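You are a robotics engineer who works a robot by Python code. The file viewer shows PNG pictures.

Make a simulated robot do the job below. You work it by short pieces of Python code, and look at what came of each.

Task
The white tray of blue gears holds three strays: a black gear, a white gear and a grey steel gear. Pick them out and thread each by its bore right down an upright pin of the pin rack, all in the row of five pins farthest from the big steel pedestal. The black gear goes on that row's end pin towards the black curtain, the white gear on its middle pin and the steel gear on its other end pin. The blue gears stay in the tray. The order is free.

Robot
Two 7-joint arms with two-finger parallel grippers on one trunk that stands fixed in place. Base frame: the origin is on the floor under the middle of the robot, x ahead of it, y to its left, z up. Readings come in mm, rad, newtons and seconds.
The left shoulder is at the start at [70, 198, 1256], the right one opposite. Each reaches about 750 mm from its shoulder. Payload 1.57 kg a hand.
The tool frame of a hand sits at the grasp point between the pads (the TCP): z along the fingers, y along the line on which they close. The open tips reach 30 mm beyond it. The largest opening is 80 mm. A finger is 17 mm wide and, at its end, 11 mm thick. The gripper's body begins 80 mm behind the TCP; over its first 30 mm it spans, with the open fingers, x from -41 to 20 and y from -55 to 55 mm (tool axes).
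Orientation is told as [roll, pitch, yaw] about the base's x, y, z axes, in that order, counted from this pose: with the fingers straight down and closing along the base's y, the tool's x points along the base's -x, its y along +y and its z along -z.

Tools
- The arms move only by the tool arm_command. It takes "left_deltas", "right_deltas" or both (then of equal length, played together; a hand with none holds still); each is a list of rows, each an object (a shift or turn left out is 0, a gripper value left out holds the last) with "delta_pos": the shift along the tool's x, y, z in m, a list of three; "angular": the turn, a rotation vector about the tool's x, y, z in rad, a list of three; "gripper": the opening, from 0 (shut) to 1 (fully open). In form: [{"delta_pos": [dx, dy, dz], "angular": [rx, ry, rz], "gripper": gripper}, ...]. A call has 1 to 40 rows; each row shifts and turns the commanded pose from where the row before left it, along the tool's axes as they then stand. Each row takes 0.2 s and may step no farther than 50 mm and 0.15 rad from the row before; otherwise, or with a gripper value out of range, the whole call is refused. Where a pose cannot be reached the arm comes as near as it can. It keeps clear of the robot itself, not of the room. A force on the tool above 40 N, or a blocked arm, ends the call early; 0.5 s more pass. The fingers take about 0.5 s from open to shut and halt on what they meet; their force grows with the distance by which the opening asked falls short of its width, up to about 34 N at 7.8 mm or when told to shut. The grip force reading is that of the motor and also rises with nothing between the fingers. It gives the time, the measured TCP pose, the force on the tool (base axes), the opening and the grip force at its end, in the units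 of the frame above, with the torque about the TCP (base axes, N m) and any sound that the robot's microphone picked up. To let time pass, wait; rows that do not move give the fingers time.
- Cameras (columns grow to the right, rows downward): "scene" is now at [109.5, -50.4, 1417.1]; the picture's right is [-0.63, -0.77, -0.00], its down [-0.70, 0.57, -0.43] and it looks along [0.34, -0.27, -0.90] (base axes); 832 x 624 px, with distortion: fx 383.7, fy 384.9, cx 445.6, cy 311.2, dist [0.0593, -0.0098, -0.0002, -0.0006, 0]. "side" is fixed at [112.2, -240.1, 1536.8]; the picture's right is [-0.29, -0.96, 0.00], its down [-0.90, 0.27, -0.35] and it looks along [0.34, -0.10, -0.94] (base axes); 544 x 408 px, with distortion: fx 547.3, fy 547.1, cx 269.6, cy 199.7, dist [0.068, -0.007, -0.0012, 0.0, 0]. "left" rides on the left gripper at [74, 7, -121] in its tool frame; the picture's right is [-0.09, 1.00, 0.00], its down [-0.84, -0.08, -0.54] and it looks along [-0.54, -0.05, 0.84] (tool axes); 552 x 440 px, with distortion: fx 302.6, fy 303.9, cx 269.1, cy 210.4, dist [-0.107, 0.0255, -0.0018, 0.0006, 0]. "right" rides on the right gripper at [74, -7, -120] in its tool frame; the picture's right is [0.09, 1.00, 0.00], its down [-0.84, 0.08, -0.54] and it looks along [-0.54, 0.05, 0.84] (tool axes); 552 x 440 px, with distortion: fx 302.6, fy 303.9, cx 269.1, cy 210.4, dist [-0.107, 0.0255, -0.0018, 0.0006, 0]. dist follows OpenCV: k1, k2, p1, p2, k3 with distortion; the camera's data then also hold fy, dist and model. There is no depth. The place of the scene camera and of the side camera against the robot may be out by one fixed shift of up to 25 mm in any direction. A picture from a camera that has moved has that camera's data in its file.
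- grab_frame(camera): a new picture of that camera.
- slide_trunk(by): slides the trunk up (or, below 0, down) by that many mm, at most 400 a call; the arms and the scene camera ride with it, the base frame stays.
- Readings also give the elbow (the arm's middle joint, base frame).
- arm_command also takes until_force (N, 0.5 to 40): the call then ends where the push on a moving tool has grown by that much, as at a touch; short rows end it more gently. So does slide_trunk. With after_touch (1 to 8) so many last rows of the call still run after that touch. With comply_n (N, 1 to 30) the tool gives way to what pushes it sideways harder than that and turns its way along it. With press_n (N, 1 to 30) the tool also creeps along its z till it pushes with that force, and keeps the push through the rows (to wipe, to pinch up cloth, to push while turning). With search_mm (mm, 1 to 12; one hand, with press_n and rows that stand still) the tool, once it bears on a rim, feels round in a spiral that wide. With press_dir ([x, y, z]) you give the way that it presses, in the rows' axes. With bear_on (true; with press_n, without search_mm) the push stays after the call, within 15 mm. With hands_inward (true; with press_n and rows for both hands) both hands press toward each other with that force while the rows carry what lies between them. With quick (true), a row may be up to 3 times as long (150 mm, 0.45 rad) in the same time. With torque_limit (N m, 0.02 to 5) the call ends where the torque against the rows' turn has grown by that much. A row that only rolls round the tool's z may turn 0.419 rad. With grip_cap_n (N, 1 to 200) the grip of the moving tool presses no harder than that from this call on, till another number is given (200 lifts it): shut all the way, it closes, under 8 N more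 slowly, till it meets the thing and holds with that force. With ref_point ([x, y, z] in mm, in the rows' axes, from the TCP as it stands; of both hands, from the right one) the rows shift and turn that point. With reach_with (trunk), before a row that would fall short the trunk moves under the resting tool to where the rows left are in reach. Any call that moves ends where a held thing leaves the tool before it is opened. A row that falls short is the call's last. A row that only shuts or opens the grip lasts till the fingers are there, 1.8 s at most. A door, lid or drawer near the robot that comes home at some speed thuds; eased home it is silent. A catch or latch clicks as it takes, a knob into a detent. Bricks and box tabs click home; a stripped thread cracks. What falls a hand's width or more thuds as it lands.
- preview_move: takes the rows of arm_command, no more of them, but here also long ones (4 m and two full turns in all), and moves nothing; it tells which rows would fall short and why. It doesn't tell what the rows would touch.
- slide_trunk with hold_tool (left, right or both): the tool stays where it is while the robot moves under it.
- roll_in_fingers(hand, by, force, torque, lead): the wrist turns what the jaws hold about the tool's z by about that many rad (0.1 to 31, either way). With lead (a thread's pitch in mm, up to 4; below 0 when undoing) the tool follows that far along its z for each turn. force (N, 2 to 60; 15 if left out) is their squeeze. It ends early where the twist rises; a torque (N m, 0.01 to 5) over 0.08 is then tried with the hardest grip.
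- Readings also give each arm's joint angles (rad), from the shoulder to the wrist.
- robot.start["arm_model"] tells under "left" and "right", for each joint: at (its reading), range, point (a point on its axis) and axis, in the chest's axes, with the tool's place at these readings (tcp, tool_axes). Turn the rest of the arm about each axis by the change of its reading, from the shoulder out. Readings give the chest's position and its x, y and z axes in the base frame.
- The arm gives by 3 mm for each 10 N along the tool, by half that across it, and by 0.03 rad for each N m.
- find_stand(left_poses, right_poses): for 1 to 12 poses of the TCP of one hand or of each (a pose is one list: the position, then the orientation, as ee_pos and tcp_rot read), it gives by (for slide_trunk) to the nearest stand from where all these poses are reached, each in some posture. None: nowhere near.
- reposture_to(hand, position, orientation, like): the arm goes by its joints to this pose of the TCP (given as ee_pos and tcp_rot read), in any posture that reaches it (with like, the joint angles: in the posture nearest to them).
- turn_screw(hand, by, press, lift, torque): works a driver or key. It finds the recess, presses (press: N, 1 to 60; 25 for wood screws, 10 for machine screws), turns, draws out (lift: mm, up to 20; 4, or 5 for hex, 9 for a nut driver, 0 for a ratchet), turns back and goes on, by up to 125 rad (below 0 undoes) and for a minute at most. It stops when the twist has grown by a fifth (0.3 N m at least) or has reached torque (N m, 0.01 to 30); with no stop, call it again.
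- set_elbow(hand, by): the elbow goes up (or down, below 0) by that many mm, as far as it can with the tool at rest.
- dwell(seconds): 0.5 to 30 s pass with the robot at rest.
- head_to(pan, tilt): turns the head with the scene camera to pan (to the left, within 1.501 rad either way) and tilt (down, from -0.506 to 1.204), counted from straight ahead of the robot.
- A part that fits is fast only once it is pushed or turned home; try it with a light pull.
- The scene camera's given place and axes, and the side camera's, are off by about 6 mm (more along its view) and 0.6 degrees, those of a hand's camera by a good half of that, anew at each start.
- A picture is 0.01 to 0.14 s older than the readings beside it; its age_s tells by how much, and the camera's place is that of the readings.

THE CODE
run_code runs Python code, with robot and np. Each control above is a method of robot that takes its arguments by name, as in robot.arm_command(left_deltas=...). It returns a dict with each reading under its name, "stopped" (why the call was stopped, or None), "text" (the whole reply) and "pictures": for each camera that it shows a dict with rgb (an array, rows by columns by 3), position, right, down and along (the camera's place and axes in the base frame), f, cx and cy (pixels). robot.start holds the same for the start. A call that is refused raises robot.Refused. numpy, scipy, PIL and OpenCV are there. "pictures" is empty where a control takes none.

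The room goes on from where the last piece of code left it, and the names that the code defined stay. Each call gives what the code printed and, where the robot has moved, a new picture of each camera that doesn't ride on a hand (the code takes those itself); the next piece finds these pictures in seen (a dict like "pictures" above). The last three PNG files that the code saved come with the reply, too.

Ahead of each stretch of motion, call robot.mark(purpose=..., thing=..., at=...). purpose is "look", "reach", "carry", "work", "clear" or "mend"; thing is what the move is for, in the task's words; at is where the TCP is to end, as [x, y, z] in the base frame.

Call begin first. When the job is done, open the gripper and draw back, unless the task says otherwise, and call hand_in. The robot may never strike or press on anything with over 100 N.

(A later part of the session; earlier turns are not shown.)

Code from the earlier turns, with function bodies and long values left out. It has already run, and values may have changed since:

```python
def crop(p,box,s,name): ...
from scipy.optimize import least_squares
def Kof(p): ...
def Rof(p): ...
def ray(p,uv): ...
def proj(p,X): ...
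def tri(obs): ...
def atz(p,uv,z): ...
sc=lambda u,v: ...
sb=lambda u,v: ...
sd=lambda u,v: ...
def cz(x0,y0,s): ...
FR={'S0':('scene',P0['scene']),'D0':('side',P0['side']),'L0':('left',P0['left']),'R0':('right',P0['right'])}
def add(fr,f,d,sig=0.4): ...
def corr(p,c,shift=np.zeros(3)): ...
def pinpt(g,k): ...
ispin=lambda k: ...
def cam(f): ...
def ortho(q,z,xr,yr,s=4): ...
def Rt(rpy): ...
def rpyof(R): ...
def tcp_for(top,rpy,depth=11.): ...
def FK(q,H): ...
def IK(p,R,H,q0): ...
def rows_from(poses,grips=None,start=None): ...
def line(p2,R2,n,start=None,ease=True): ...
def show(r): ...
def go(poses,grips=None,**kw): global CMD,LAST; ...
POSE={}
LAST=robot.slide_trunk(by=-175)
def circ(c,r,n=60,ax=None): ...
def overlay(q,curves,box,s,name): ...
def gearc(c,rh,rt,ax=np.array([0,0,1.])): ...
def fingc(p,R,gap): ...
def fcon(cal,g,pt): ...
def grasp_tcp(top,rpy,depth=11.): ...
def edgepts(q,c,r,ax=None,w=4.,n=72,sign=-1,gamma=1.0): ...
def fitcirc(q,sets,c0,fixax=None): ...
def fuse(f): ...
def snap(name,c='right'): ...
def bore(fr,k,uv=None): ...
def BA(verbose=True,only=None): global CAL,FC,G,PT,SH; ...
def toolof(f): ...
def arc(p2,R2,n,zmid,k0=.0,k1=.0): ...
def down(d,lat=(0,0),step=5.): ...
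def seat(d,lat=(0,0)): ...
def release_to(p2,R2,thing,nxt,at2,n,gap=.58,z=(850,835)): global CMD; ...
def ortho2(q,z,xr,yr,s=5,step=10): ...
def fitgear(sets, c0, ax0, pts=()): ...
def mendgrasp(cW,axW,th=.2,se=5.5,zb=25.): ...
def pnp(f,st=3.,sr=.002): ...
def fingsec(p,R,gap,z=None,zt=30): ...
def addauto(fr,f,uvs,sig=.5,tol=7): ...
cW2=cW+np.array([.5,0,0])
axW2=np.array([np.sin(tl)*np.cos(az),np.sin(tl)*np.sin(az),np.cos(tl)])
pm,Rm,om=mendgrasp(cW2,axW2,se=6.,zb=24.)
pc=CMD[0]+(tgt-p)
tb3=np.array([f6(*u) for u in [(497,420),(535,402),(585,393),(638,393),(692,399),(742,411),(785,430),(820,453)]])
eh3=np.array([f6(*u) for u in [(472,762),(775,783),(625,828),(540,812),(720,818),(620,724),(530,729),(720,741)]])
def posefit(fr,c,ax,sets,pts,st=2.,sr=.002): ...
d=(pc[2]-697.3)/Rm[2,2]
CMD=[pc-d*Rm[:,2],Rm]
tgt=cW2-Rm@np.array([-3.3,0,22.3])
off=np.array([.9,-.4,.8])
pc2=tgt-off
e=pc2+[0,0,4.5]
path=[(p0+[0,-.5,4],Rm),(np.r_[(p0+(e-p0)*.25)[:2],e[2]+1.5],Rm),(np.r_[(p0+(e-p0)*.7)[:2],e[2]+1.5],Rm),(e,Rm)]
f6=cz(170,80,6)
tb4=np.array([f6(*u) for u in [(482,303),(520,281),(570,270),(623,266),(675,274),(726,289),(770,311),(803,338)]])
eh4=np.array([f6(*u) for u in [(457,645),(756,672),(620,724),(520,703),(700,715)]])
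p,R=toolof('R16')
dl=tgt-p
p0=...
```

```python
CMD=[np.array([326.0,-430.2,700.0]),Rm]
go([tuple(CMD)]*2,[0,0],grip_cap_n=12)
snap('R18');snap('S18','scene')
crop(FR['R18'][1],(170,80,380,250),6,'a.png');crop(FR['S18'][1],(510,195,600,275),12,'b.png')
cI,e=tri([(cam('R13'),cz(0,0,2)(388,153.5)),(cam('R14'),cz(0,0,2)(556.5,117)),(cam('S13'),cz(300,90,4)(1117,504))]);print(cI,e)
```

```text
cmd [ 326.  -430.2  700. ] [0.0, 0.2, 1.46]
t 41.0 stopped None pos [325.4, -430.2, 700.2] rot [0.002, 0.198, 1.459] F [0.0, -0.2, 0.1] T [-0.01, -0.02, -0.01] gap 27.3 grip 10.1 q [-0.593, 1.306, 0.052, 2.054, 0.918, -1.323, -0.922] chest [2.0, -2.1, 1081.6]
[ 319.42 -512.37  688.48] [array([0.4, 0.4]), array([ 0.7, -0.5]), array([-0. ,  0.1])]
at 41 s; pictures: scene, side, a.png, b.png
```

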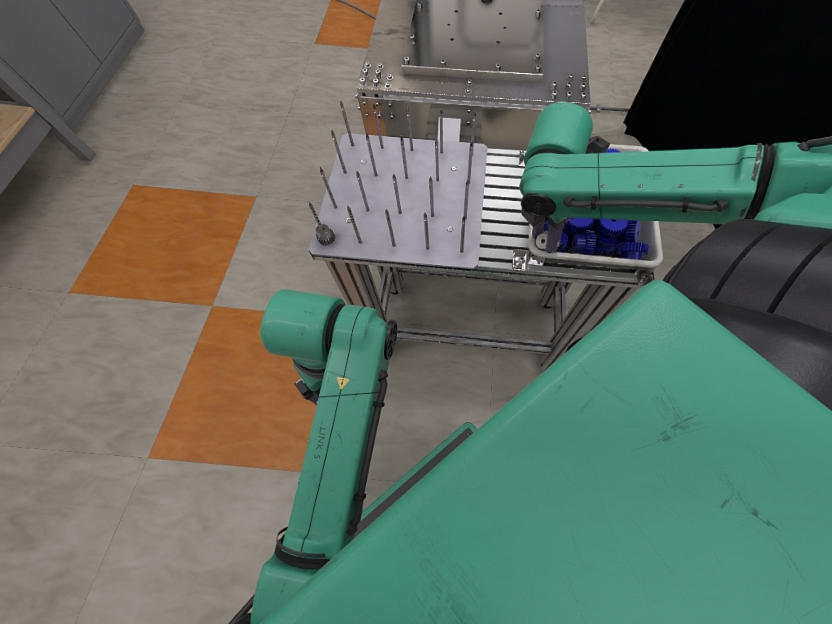

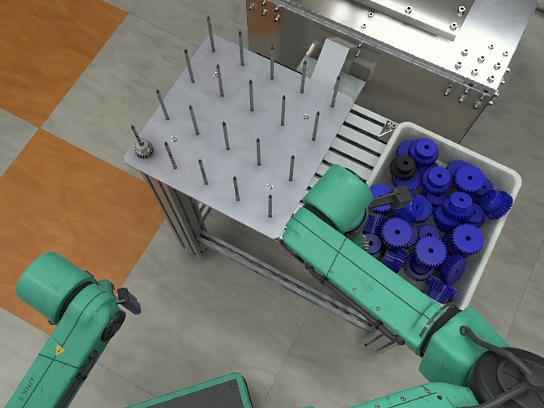

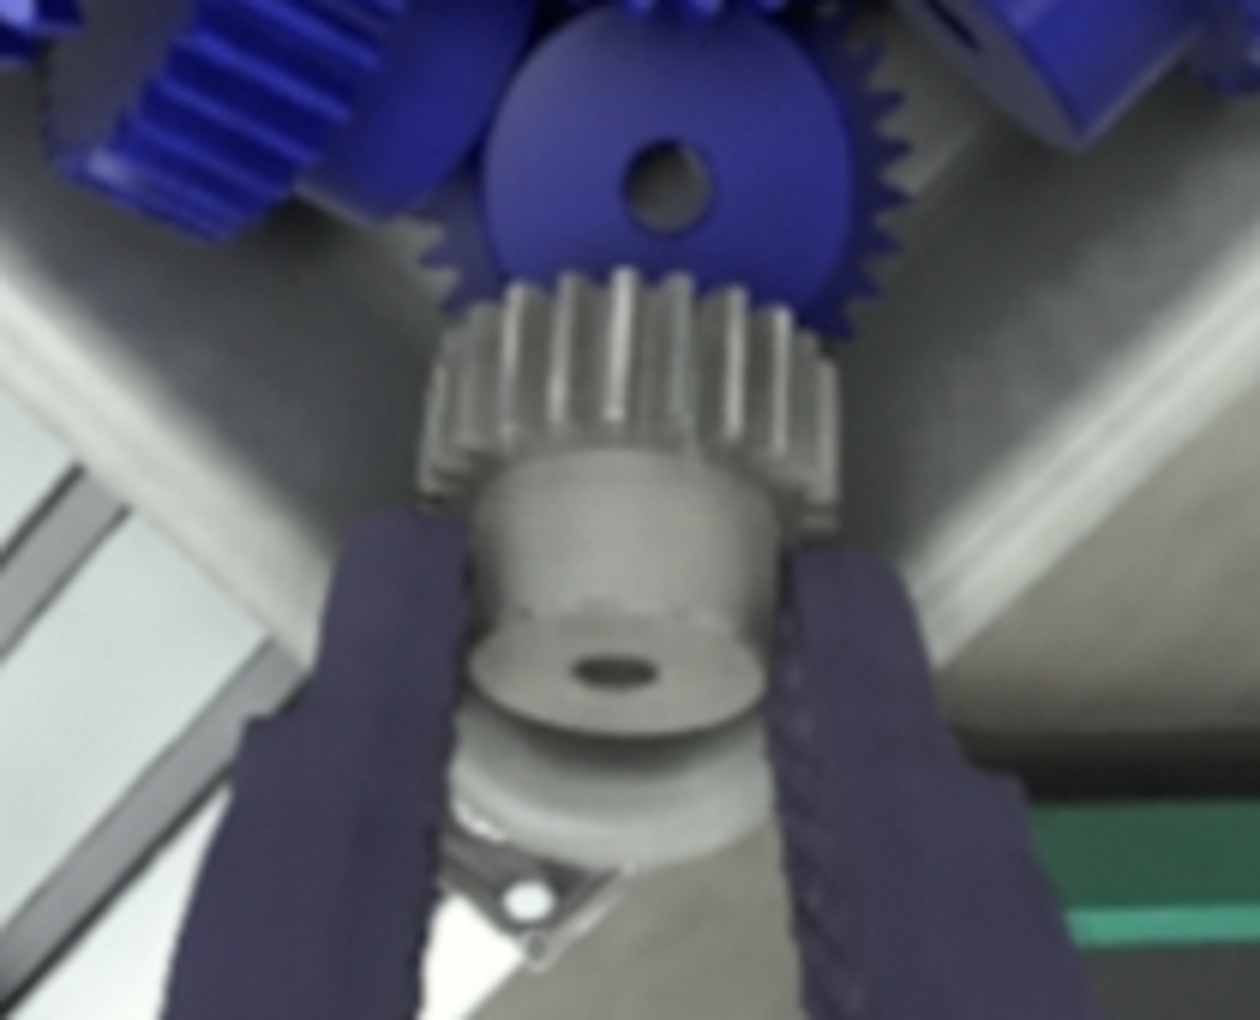

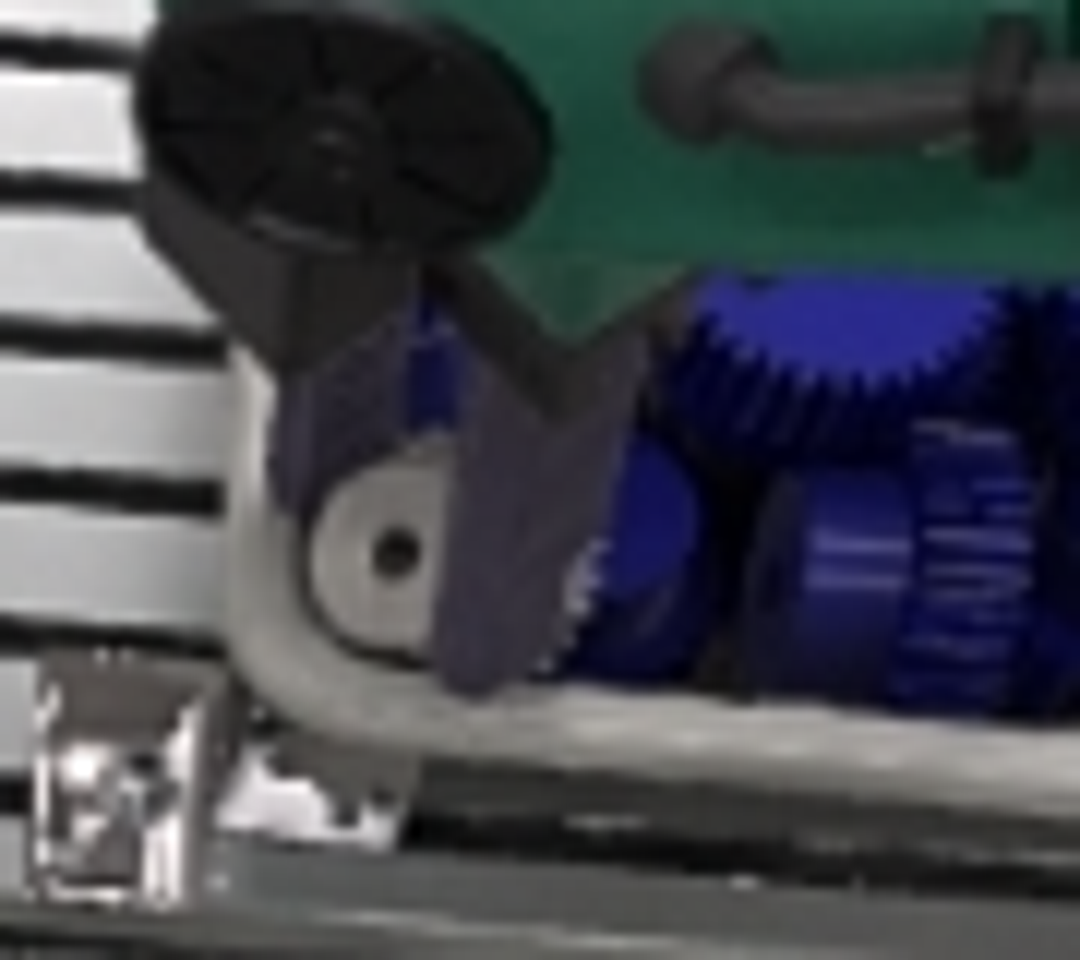

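```python
tb5=np.array([f6(*u) for u in [(480,304),(520,281),(570,270),(625,266),(681,272),(735,287),(782,307),(815,332)]])
eh5=np.array([f6(*u) for u in [(468,662),(767,682),(620,735),(520,713),(710,724)]])
posefit('R18',cW2,axW2,[(tb5,19.5,30),(eh5,14.1,0)],[(cW2,np.array(f6(615,672))),(PT['F'],np.array(f6(667,188)))])
p,R=toolof('R18');GT3=R.T@(cW2-p);AX3=R.T@axW2;print(p,GT3,AX3)
lean3=float(np.arctan2(-AX3[0],-AX3[2]));print(lean3)
T0_=CMD[0]+Rm@GT3;T3=np.array([319.5,-513,688.5+30+7])
n=20;path=[]
sm=lambda u:.5-.5*np.cos(np.pi*np.clip(u,0,1))
for i in range(1,n+1):
    u=i/n;t=.3*min(1,u/.85)+.7*np.sin(np.pi/2*min(1,u/.85))**1.3
    T=(1-t)**3*T0_+3*(1-t)**2*t*(T0_+[0,0,58])+3*(1-t)*t*t*np.array([323,-475,741.])+t**3*T3
    v=np.clip((u-.1)/.9,0,1)
    R_=Rt([0,.2-(.2+lean3)*(.6*np.clip((u-.08)/.7,0,1)+.4*sm((u-.08)/.7)),1.46-1.86*(.6*v+.4*sm(v))]);path.append((T-R_@GT3,R_))
    a=R_@AX3;C=circ(T-30*a,19.5,ax=a);m_=np.linalg.norm(C[:,:2]-cI[:2],axis=1)<29
    print(T,round(float(C[m_,2].min()),1) if m_.any() else None,end=' | ')
mx=max(np.linalg.norm(r_['angular']) for r_ in rows_from(path));print(mx)
pv=robot.preview_move(right_deltas=rows_from(path))['text'];print(pv)
if 'every row' in pv and mx<.15:
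    go(path);snap('R19');snap('S19','scene')
    crop(FR['R19'][1],(170,80,380,250),6,'a.png');crop(FR['S19'][1],(530,170,630,260),11,'b.png')
```

```text
[-2.22  0.53 -3.07  0.96  0.54 -0.1 ] 1.2138815491563617
[ 327.35 -431.04  702.86] [-3.67  0.18 25.06] [-0.59  0.   -0.81]
0.6350598874955901
[ 325.65 -431.87  682.92] None | [ 325.57 -433.14  692.46] None | [ 325.42 -435.61  701.69] None | [ 325.17 -439.33  710.01] None | [ 324.85 -444.21  717.08] None | [ 324.45 -450.09  722.76] None | [ 323.99 -456.72  727.02] 705.1 | [ 323.48 -463.85  729.94] 702.8 | [ 322.94 -471.19  731.64] 701.3 | [ 322.39 -478.49  732.32] 699.9 | [ 321.84 -485.49  732.18] 699.0 | [ 321.32 -491.99  731.44] 698.4 | [ 320.83 -497.85  730.32] 698.2 | [ 320.4  -502.94  729.  ] 697.8 | [ 320.03 -507.18  727.67] 697.2 | [ 319.72 -510.54  726.47] 696.4 | [ 319.5 -513.   725.5] 695.5 | [ 319.5 -513.   725.5] 695.5 | [ 319.5 -513.   725.5] 695.5 | [ 319.5 -513.   725.5] 695.5 | 0.14456074744666023
every row is in reach
cmd [ 303.02 -506.22  743.5 ] [0.0, -0.635, -0.4]
t 45.4 stopped None pos [302.9, -508.2, 742.4] rot [0.002, -0.637, -0.398] F [0.1, -0.9, -0.2] T [0.02, 0.03, 0.02] gap 27.3 grip 10.1 q [-0.579, 0.25, 0.726, 2.168, 0.574, -1.166, -0.021] chest [1.6, -1.9, 1081.3]
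at 45 s; pictures: scene, side, a.png, b.png
```

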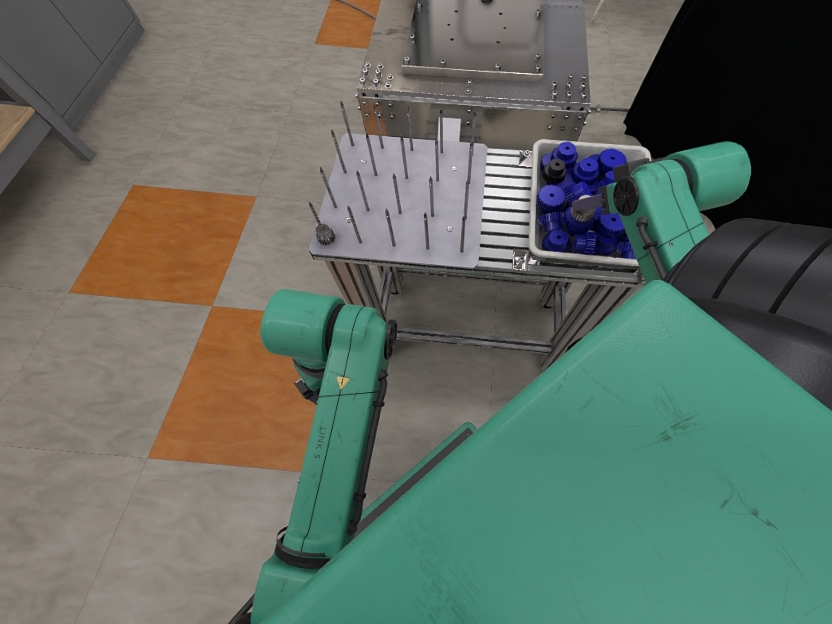

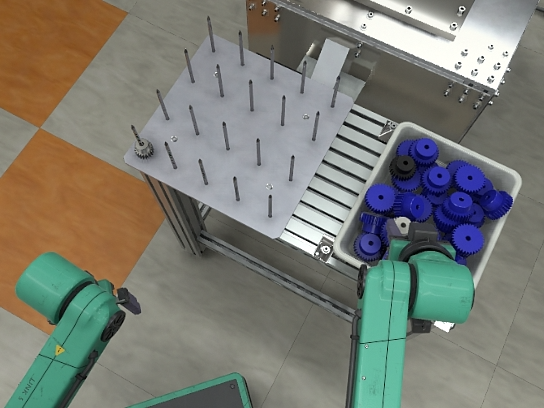

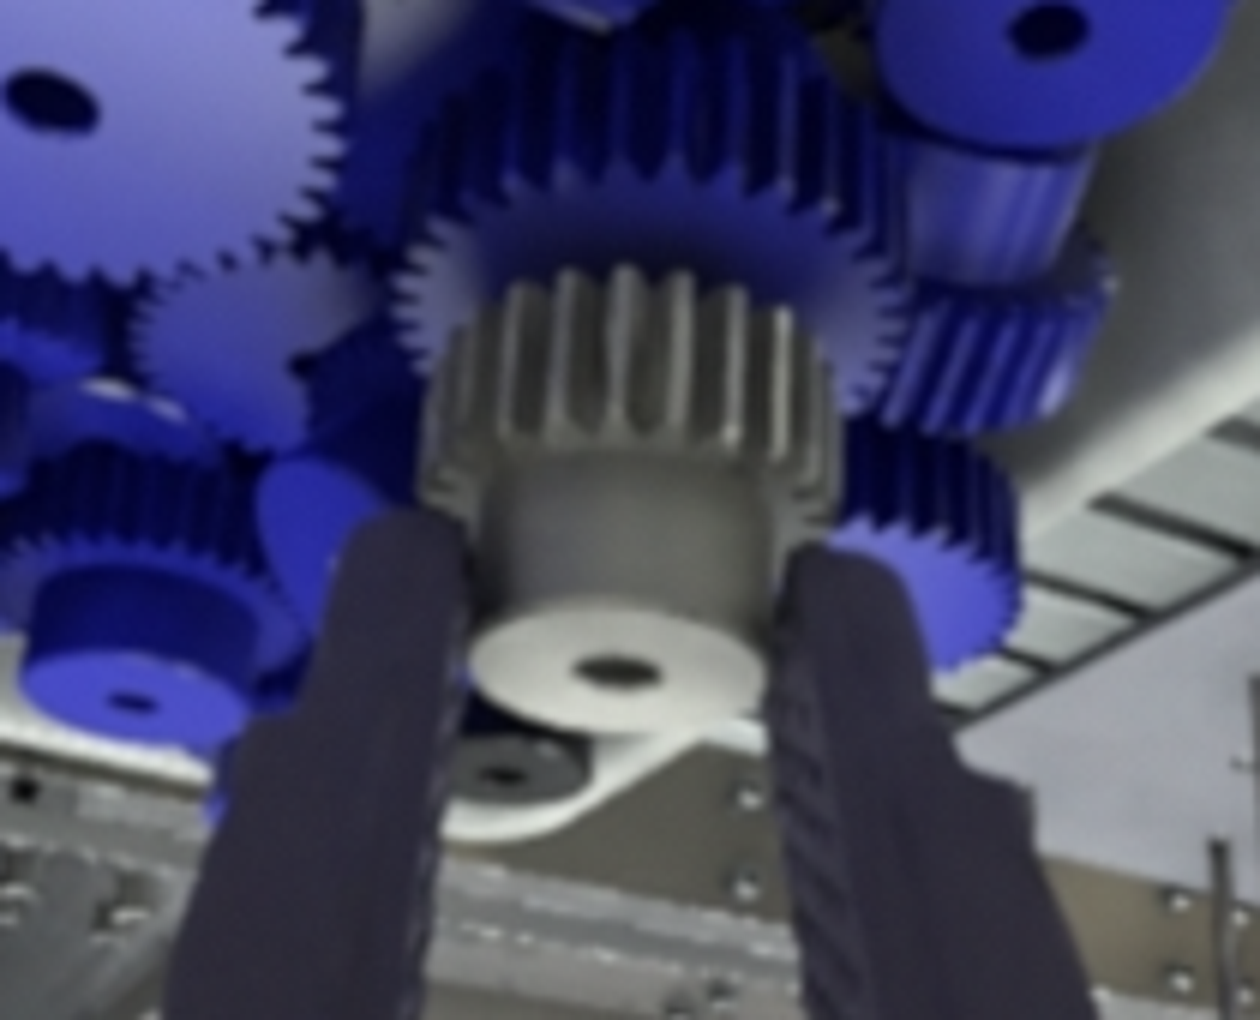

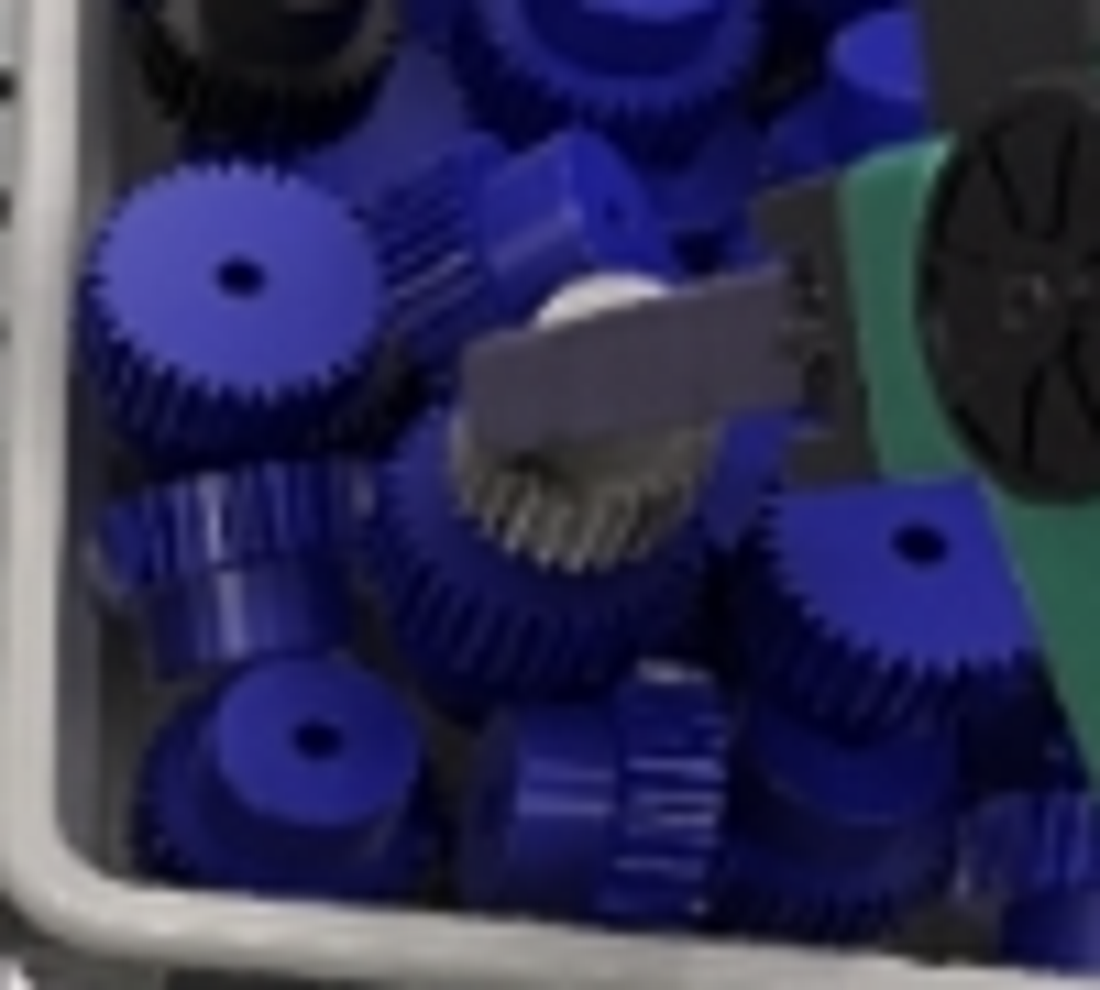

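```python
addauto('R19',f6,[(1049,30),(130,702),(504,775)],.3)
pnp('R19',1.5,.002);p,R=toolof('R19');T=p+R@GT3;gapz=T[2]-30-688.5;print(p,T,gapz)
off=p-CMD[0]
if 3<gapz<10:
    robot.mark(purpose='mend',thing='white gear',at=[float(v) for v in p-[0,0,gapz]])
    p0,Rc=CMD
    r=go([(p0-[0,0,z],Rc) for z in np.linspace(2,gapz+.5,4)],until_force=3)
    if r['stopped']: CMD=[np.r_[p0[:2],r['right_ee_pos'][2]],Rc]
    cS=np.r_[T[:2],718.5]
    oW=[0,-.22,-.45];pg2=grasp_tcp(cS-[0,0,15],oW,10.5)
    robot.mark(purpose='mend',thing='white gear',at=[float(v) for v in pg2])
    go([tuple(CMD)],[.68])
    snap('R20');crop(FR['R20'][1],(170,80,380,250),6,'a.png')
```

```text
F [ 3.4 -0.2]; E [1.3 0.3]; black [0.8 0.5]; 
pnp R19 [ 1.6   0.43 -1.58  0.07  0.76 -1.24] 0.7989346186177813
[ 302.6  -506.61  743.52] [ 319.16 -513.31  725.55] 7.050584183578394
cmd [ 303.02 -506.22  735.95] [0.0, -0.635, -0.4]
t 46.5 stopped None pos [302.0, -505.8, 736.4] rot [0.002, -0.638, -0.397] F [0.7, 0.2, 0.5] T [0.0, 0.0, 0.03] gap 27.3 grip 10.3 q [-0.579, 0.239, 0.712, 2.157, 0.564, -1.147, -0.026] chest [1.5, -1.9, 1081.3]
cmd [ 303.02 -506.22  735.95] [0.0, -0.635, -0.4]
t 47.3 stopped None pos [301.9, -505.9, 736.3] rot [0.004, -0.638, -0.397] F [0.7, -0.5, 0.0] T [-0.01, -0.01, 0.0] gap 54.2 grip 0.1 q [-0.579, 0.239, 0.712, 2.157, 0.564, -1.147, -0.026] chest [1.5, -1.9, 1081.3]
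at 47 s; pictures: scene, side, a.png
```

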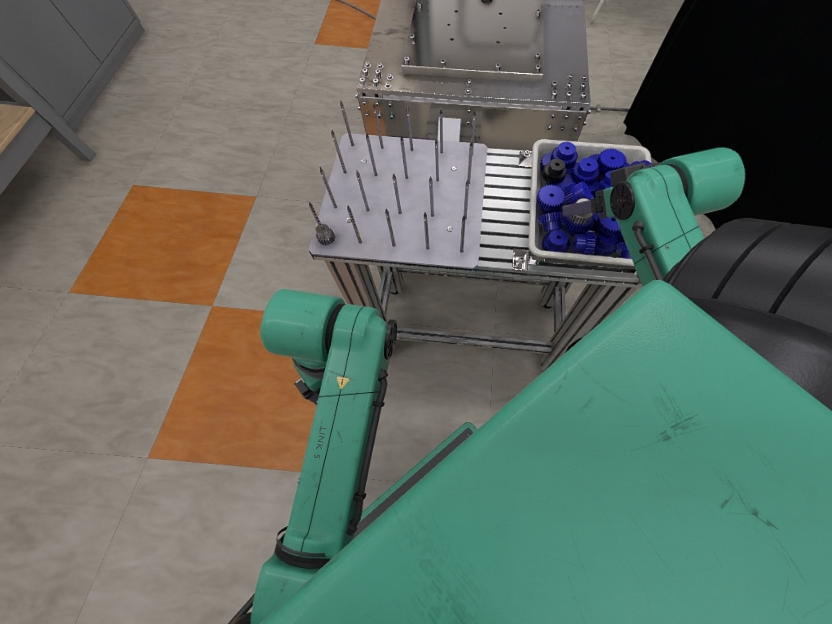

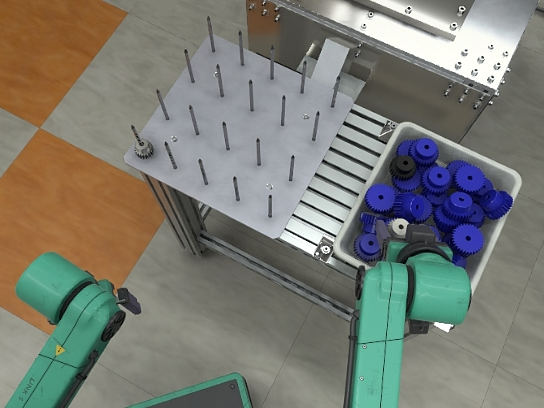

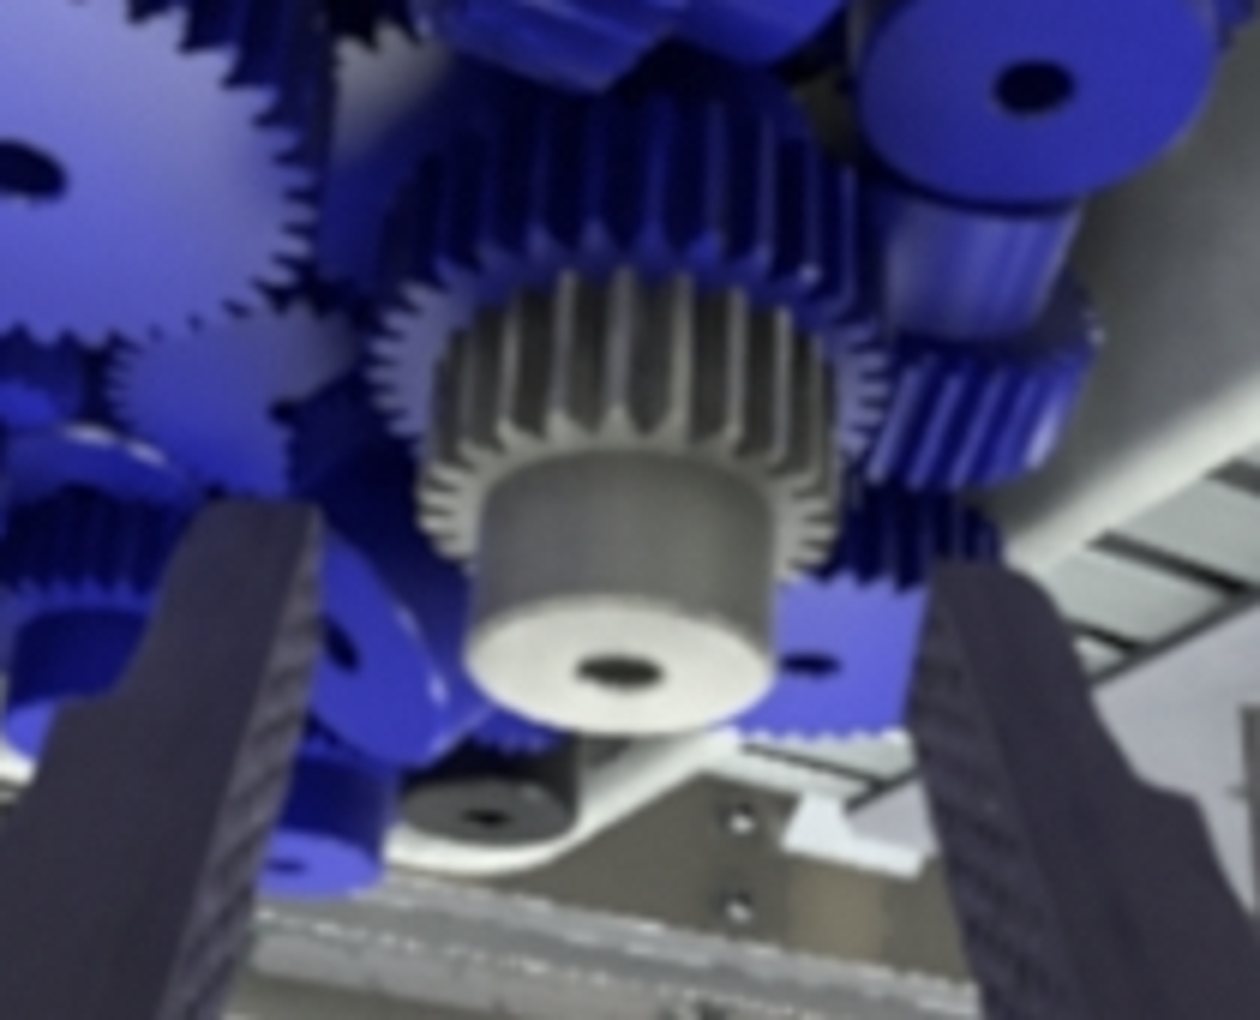

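```python
addauto('R20',f6,[(1035,87),(486,817),(808,664),(284,866)],.3)
pnp('R20',1.5,.002);p,R=toolof('R20');cS=atz(cam('R20'),f6(620,672),718.5);print(p,cS,CMD[0])
oW=[0,-.22,-.45];pg2=tcp_for(cS-[0,0,15],oW,10.8)+1.2*np.array([np.cos(-.45),np.sin(-.45),0])
go(line(CMD[0]+pg2-p,Rt(oW),5))
snap('R21');overlay(cam('R21'),gearc(cS,14.1,19.5),(170,110,380,260),6,'a.png')
if abs(LAST['right_force'][2])<3 and not LAST['stopped']:
    go([tuple(CMD)],[0],grip_cap_n=13);snap('R22')
    crop(FR['R22'][1],(170,110,380,260),6,'b.png')
```

```text
F [1.  0.9]; black [0.2 0.4]; A [-0.1  0.1]; D [ 0.4 -0.1]; 
pnp R20 [ 0.53  0.3   0.36 -0.46  0.87 -1.49] 0.7369860946632776
[ 303.04 -505.06  736.14] [ 318.91 -511.22  718.5 ] [ 303.02 -506.22  735.95]
cmd [ 314.07 -510.05  721.78] [0.0, -0.22, -0.45]
t 48.8 stopped None pos [314.6, -511.5, 721.0] rot [0.005, -0.225, -0.446] F [-0.6, -0.2, 0.4] T [-0.02, -0.03, -0.03] gap 54.2 grip 0.0 q [-0.367, 0.552, 0.571, 1.909, 0.635, -1.578, 0.173] chest [1.9, -2.1, 1081.3]
cmd [ 314.07 -510.05  721.78] [0.0, -0.22, -0.45]
t 50.2 stopped None pos [314.5, -512.0, 720.7] rot [-0.002, -0.22, -0.446] F [-0.4, 0.6, 0.5] T [0.0, -0.04, 0.0] gap 37.3 grip 10.9 q [-0.365, 0.557, 0.567, 1.906, 0.632, -1.581, 0.175] chest [1.8, -2.1, 1081.3]
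at 50 s; pictures: scene, side, a.png, b.png
```

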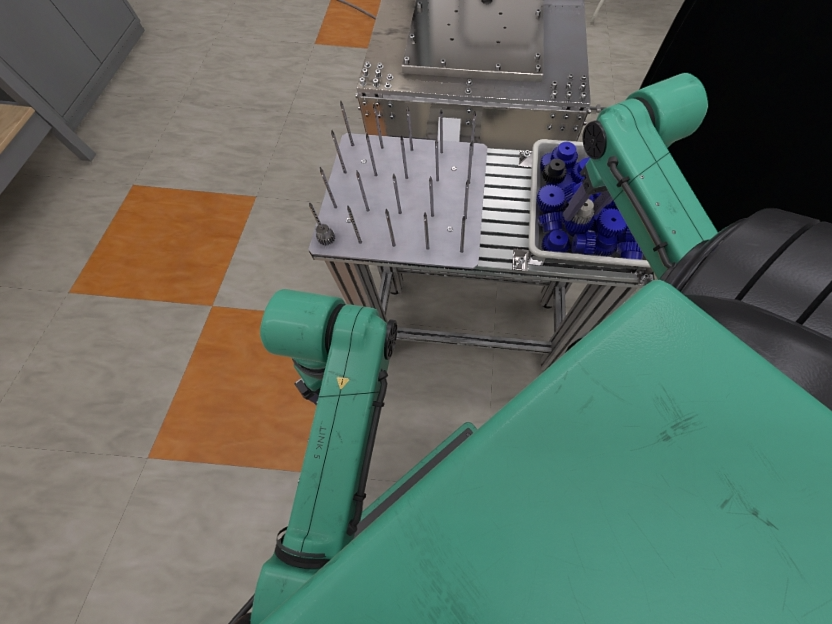

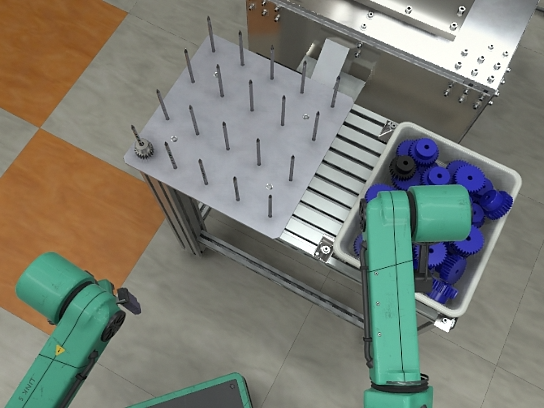

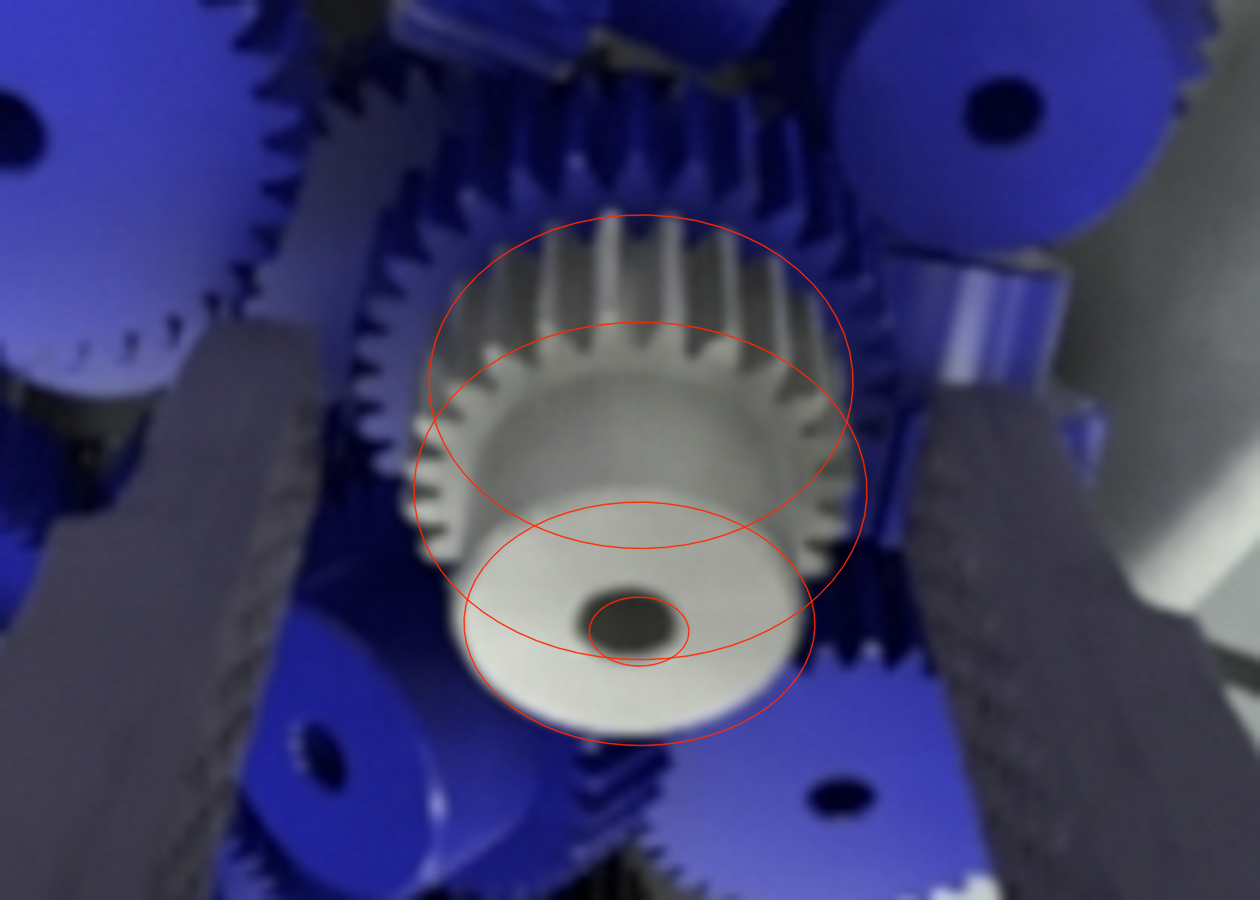

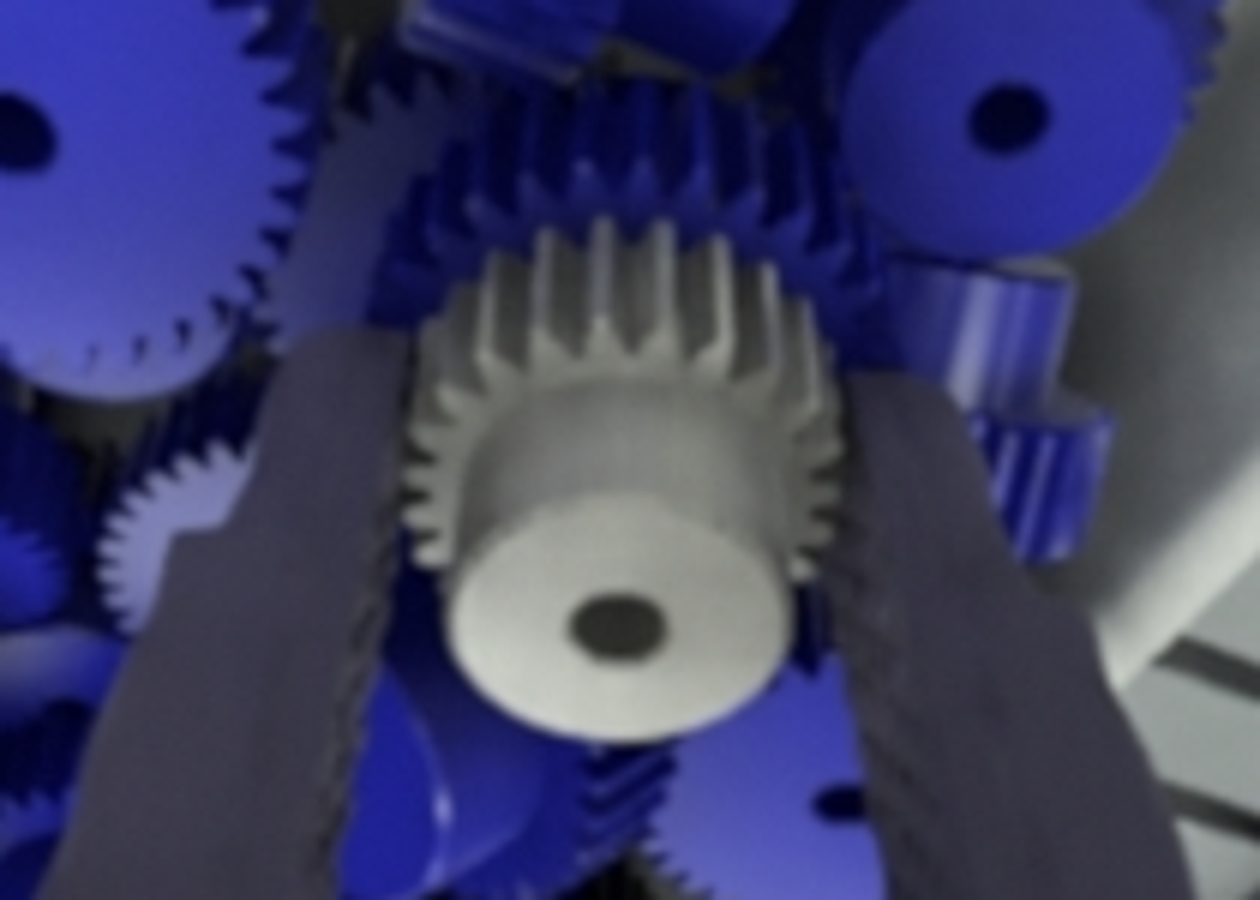

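```python
f6=cz(170,110,6)
PT['white2']=cS
add('R21',f6,{'F':(1004,111),'A':(841,797),'white2':(627,621)},.3);pnp('R21',1.5,.002)
add('R22',f6,{'F':(1009,119),'A':(846,803)},.4);pnp('R22',1.,.002)
for f,uv in(('R21',(627,621)),('R22',(618,627))):
    p,R=toolof(f);u0=bore(f,'white2',f6(*uv));c=atz(cam(f),u0,718.5);print(p,c,R.T@(c-p))
    e1,_=edgepts(cam(f),c,14.1,w=2.5);c2,a2,s=fitcirc(cam(f),[(e1,14.07,0)],c);print('  by size',R.T@(c2-p),a2.round(3).tolist(),s)
GTW=R.T@(c-p)
oP3=[0,-.22,-.3];RP=Rt(oP3)
ph=pinpt(G,'t03')+[0,.8,30+32]-RP@GTW
robot.mark(purpose='carry',thing='white gear',at=[float(v) for v in pinpt(G,'b03')+[0,0,30]-RP@GTW])
go(line(CMD[0]+[0,0,45],CMD[1],5));snap('R23')
p,R=toolof('R23');PT['held']=p+R@GTW;u1=bore('R23','held');del PT['held'];print(u1-u0)
crop(FR['R23'][1],(170,110,380,260),6,'c.png')
if np.linalg.norm(u1-u0)<.6 and not LAST['stopped']:
    path=arc(ph,RP,15,(815,810),.12,.2)
    path=[(a+np.array([.707,-.707,0])*30*np.sin(np.pi*np.linalg.norm((a-CMD[0])[:2])/np.linalg.norm((ph-CMD[0])[:2])),b) for a,b in path]
    print(np.array([a+b@GTW-[0,0,30] for a,b in path]).round(0).tolist())
    pv=robot.preview_move(right_deltas=rows_from(path))['text'];print(pv)
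    if 'every row' in pv:
        go(path);snap('R24');snap('S24','scene');snap('D24','side')
        crop(FR['R24'][1],(0,0,552,440),2,'a.png');crop(FR['R24'][1],(150,0,410,240),5,'b.png')
```

```text
pnp R21 [ 1.01  0.94 -0.12 -1.09  0.63 -2.05] 0.938829890181329
pnp R22 [ 0.81 -0.13 -0.72 -0.45 -0.07 -1.76] 0.9469715754603248
R21 white2 [273.97 213.36] r 3.9 sd 0.1
[ 314.66 -510.16  721.34] [ 318.96 -511.31  718.5 ] [-3.64  0.81  3.75]
  by size [-3.62  0.88  4.18] [-0.005, 0.01, 1.0] 0.2765204130883833
R22 white2 [272.58 214.25] r 3.89 sd 0.1
[ 314.3  -510.42  720.97] [ 318.56 -512.28  718.5 ] [-4.    0.17  3.42]
  by size [-5.4   0.51  5.69] [-0.003, 0.025, 1.0] 0.39479437881081125
cmd [ 314.07 -510.05  766.78] [0.0, -0.22, -0.45]
t 51.6 stopped None pos [314.5, -510.9, 767.5] rot [-0.002, -0.22, -0.446] F [0.3, 0.2, -0.5] T [0.0, -0.03, -0.01] gap 37.3 grip 11.4 q [-0.342, 0.597, 0.635, 1.997, 0.686, -1.724, 0.201] chest [1.9, -2.2, 1081.3]
R23 held [272.67 214.25] r 3.92 sd 0.11
[0.09 0.  ]
[[325.0, -507.0, 742.0], [336.0, -498.0, 750.0], [350.0, -486.0, 756.0], [368.0, -472.0, 762.0], [387.0, -454.0, 767.0], [407.0, -434.0, 770.0], [427.0, -411.0, 772.0], [445.0, -386.0, 773.0], [461.0, -360.0, 774.0], [475.0, -333.0, 773.0], [487.0, -308.0, 772.0], [497.0, -285.0, 771.0], [505.0, -265.0, 769.0], [511.0, -249.0, 768.0], [516.0, -237.0, 766.0]]
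every row is in reach
cmd [ 511.14 -236.01  798.31] [0.0, -0.22, -0.3]
t 55.0 stopped None pos [509.6, -235.0, 798.2] rot [-0.001, -0.223, -0.299] F [0.0, 0.8, -0.3] T [-0.03, -0.02, 0.0] gap 37.3 grip 11.0 q [0.501, 0.454, -0.447, 1.796, 0.483, -1.868, 0.791] chest [1.1, -0.6, 1080.4]
at 55 s; pictures: scene, side, c.png, a.png, b.png
```

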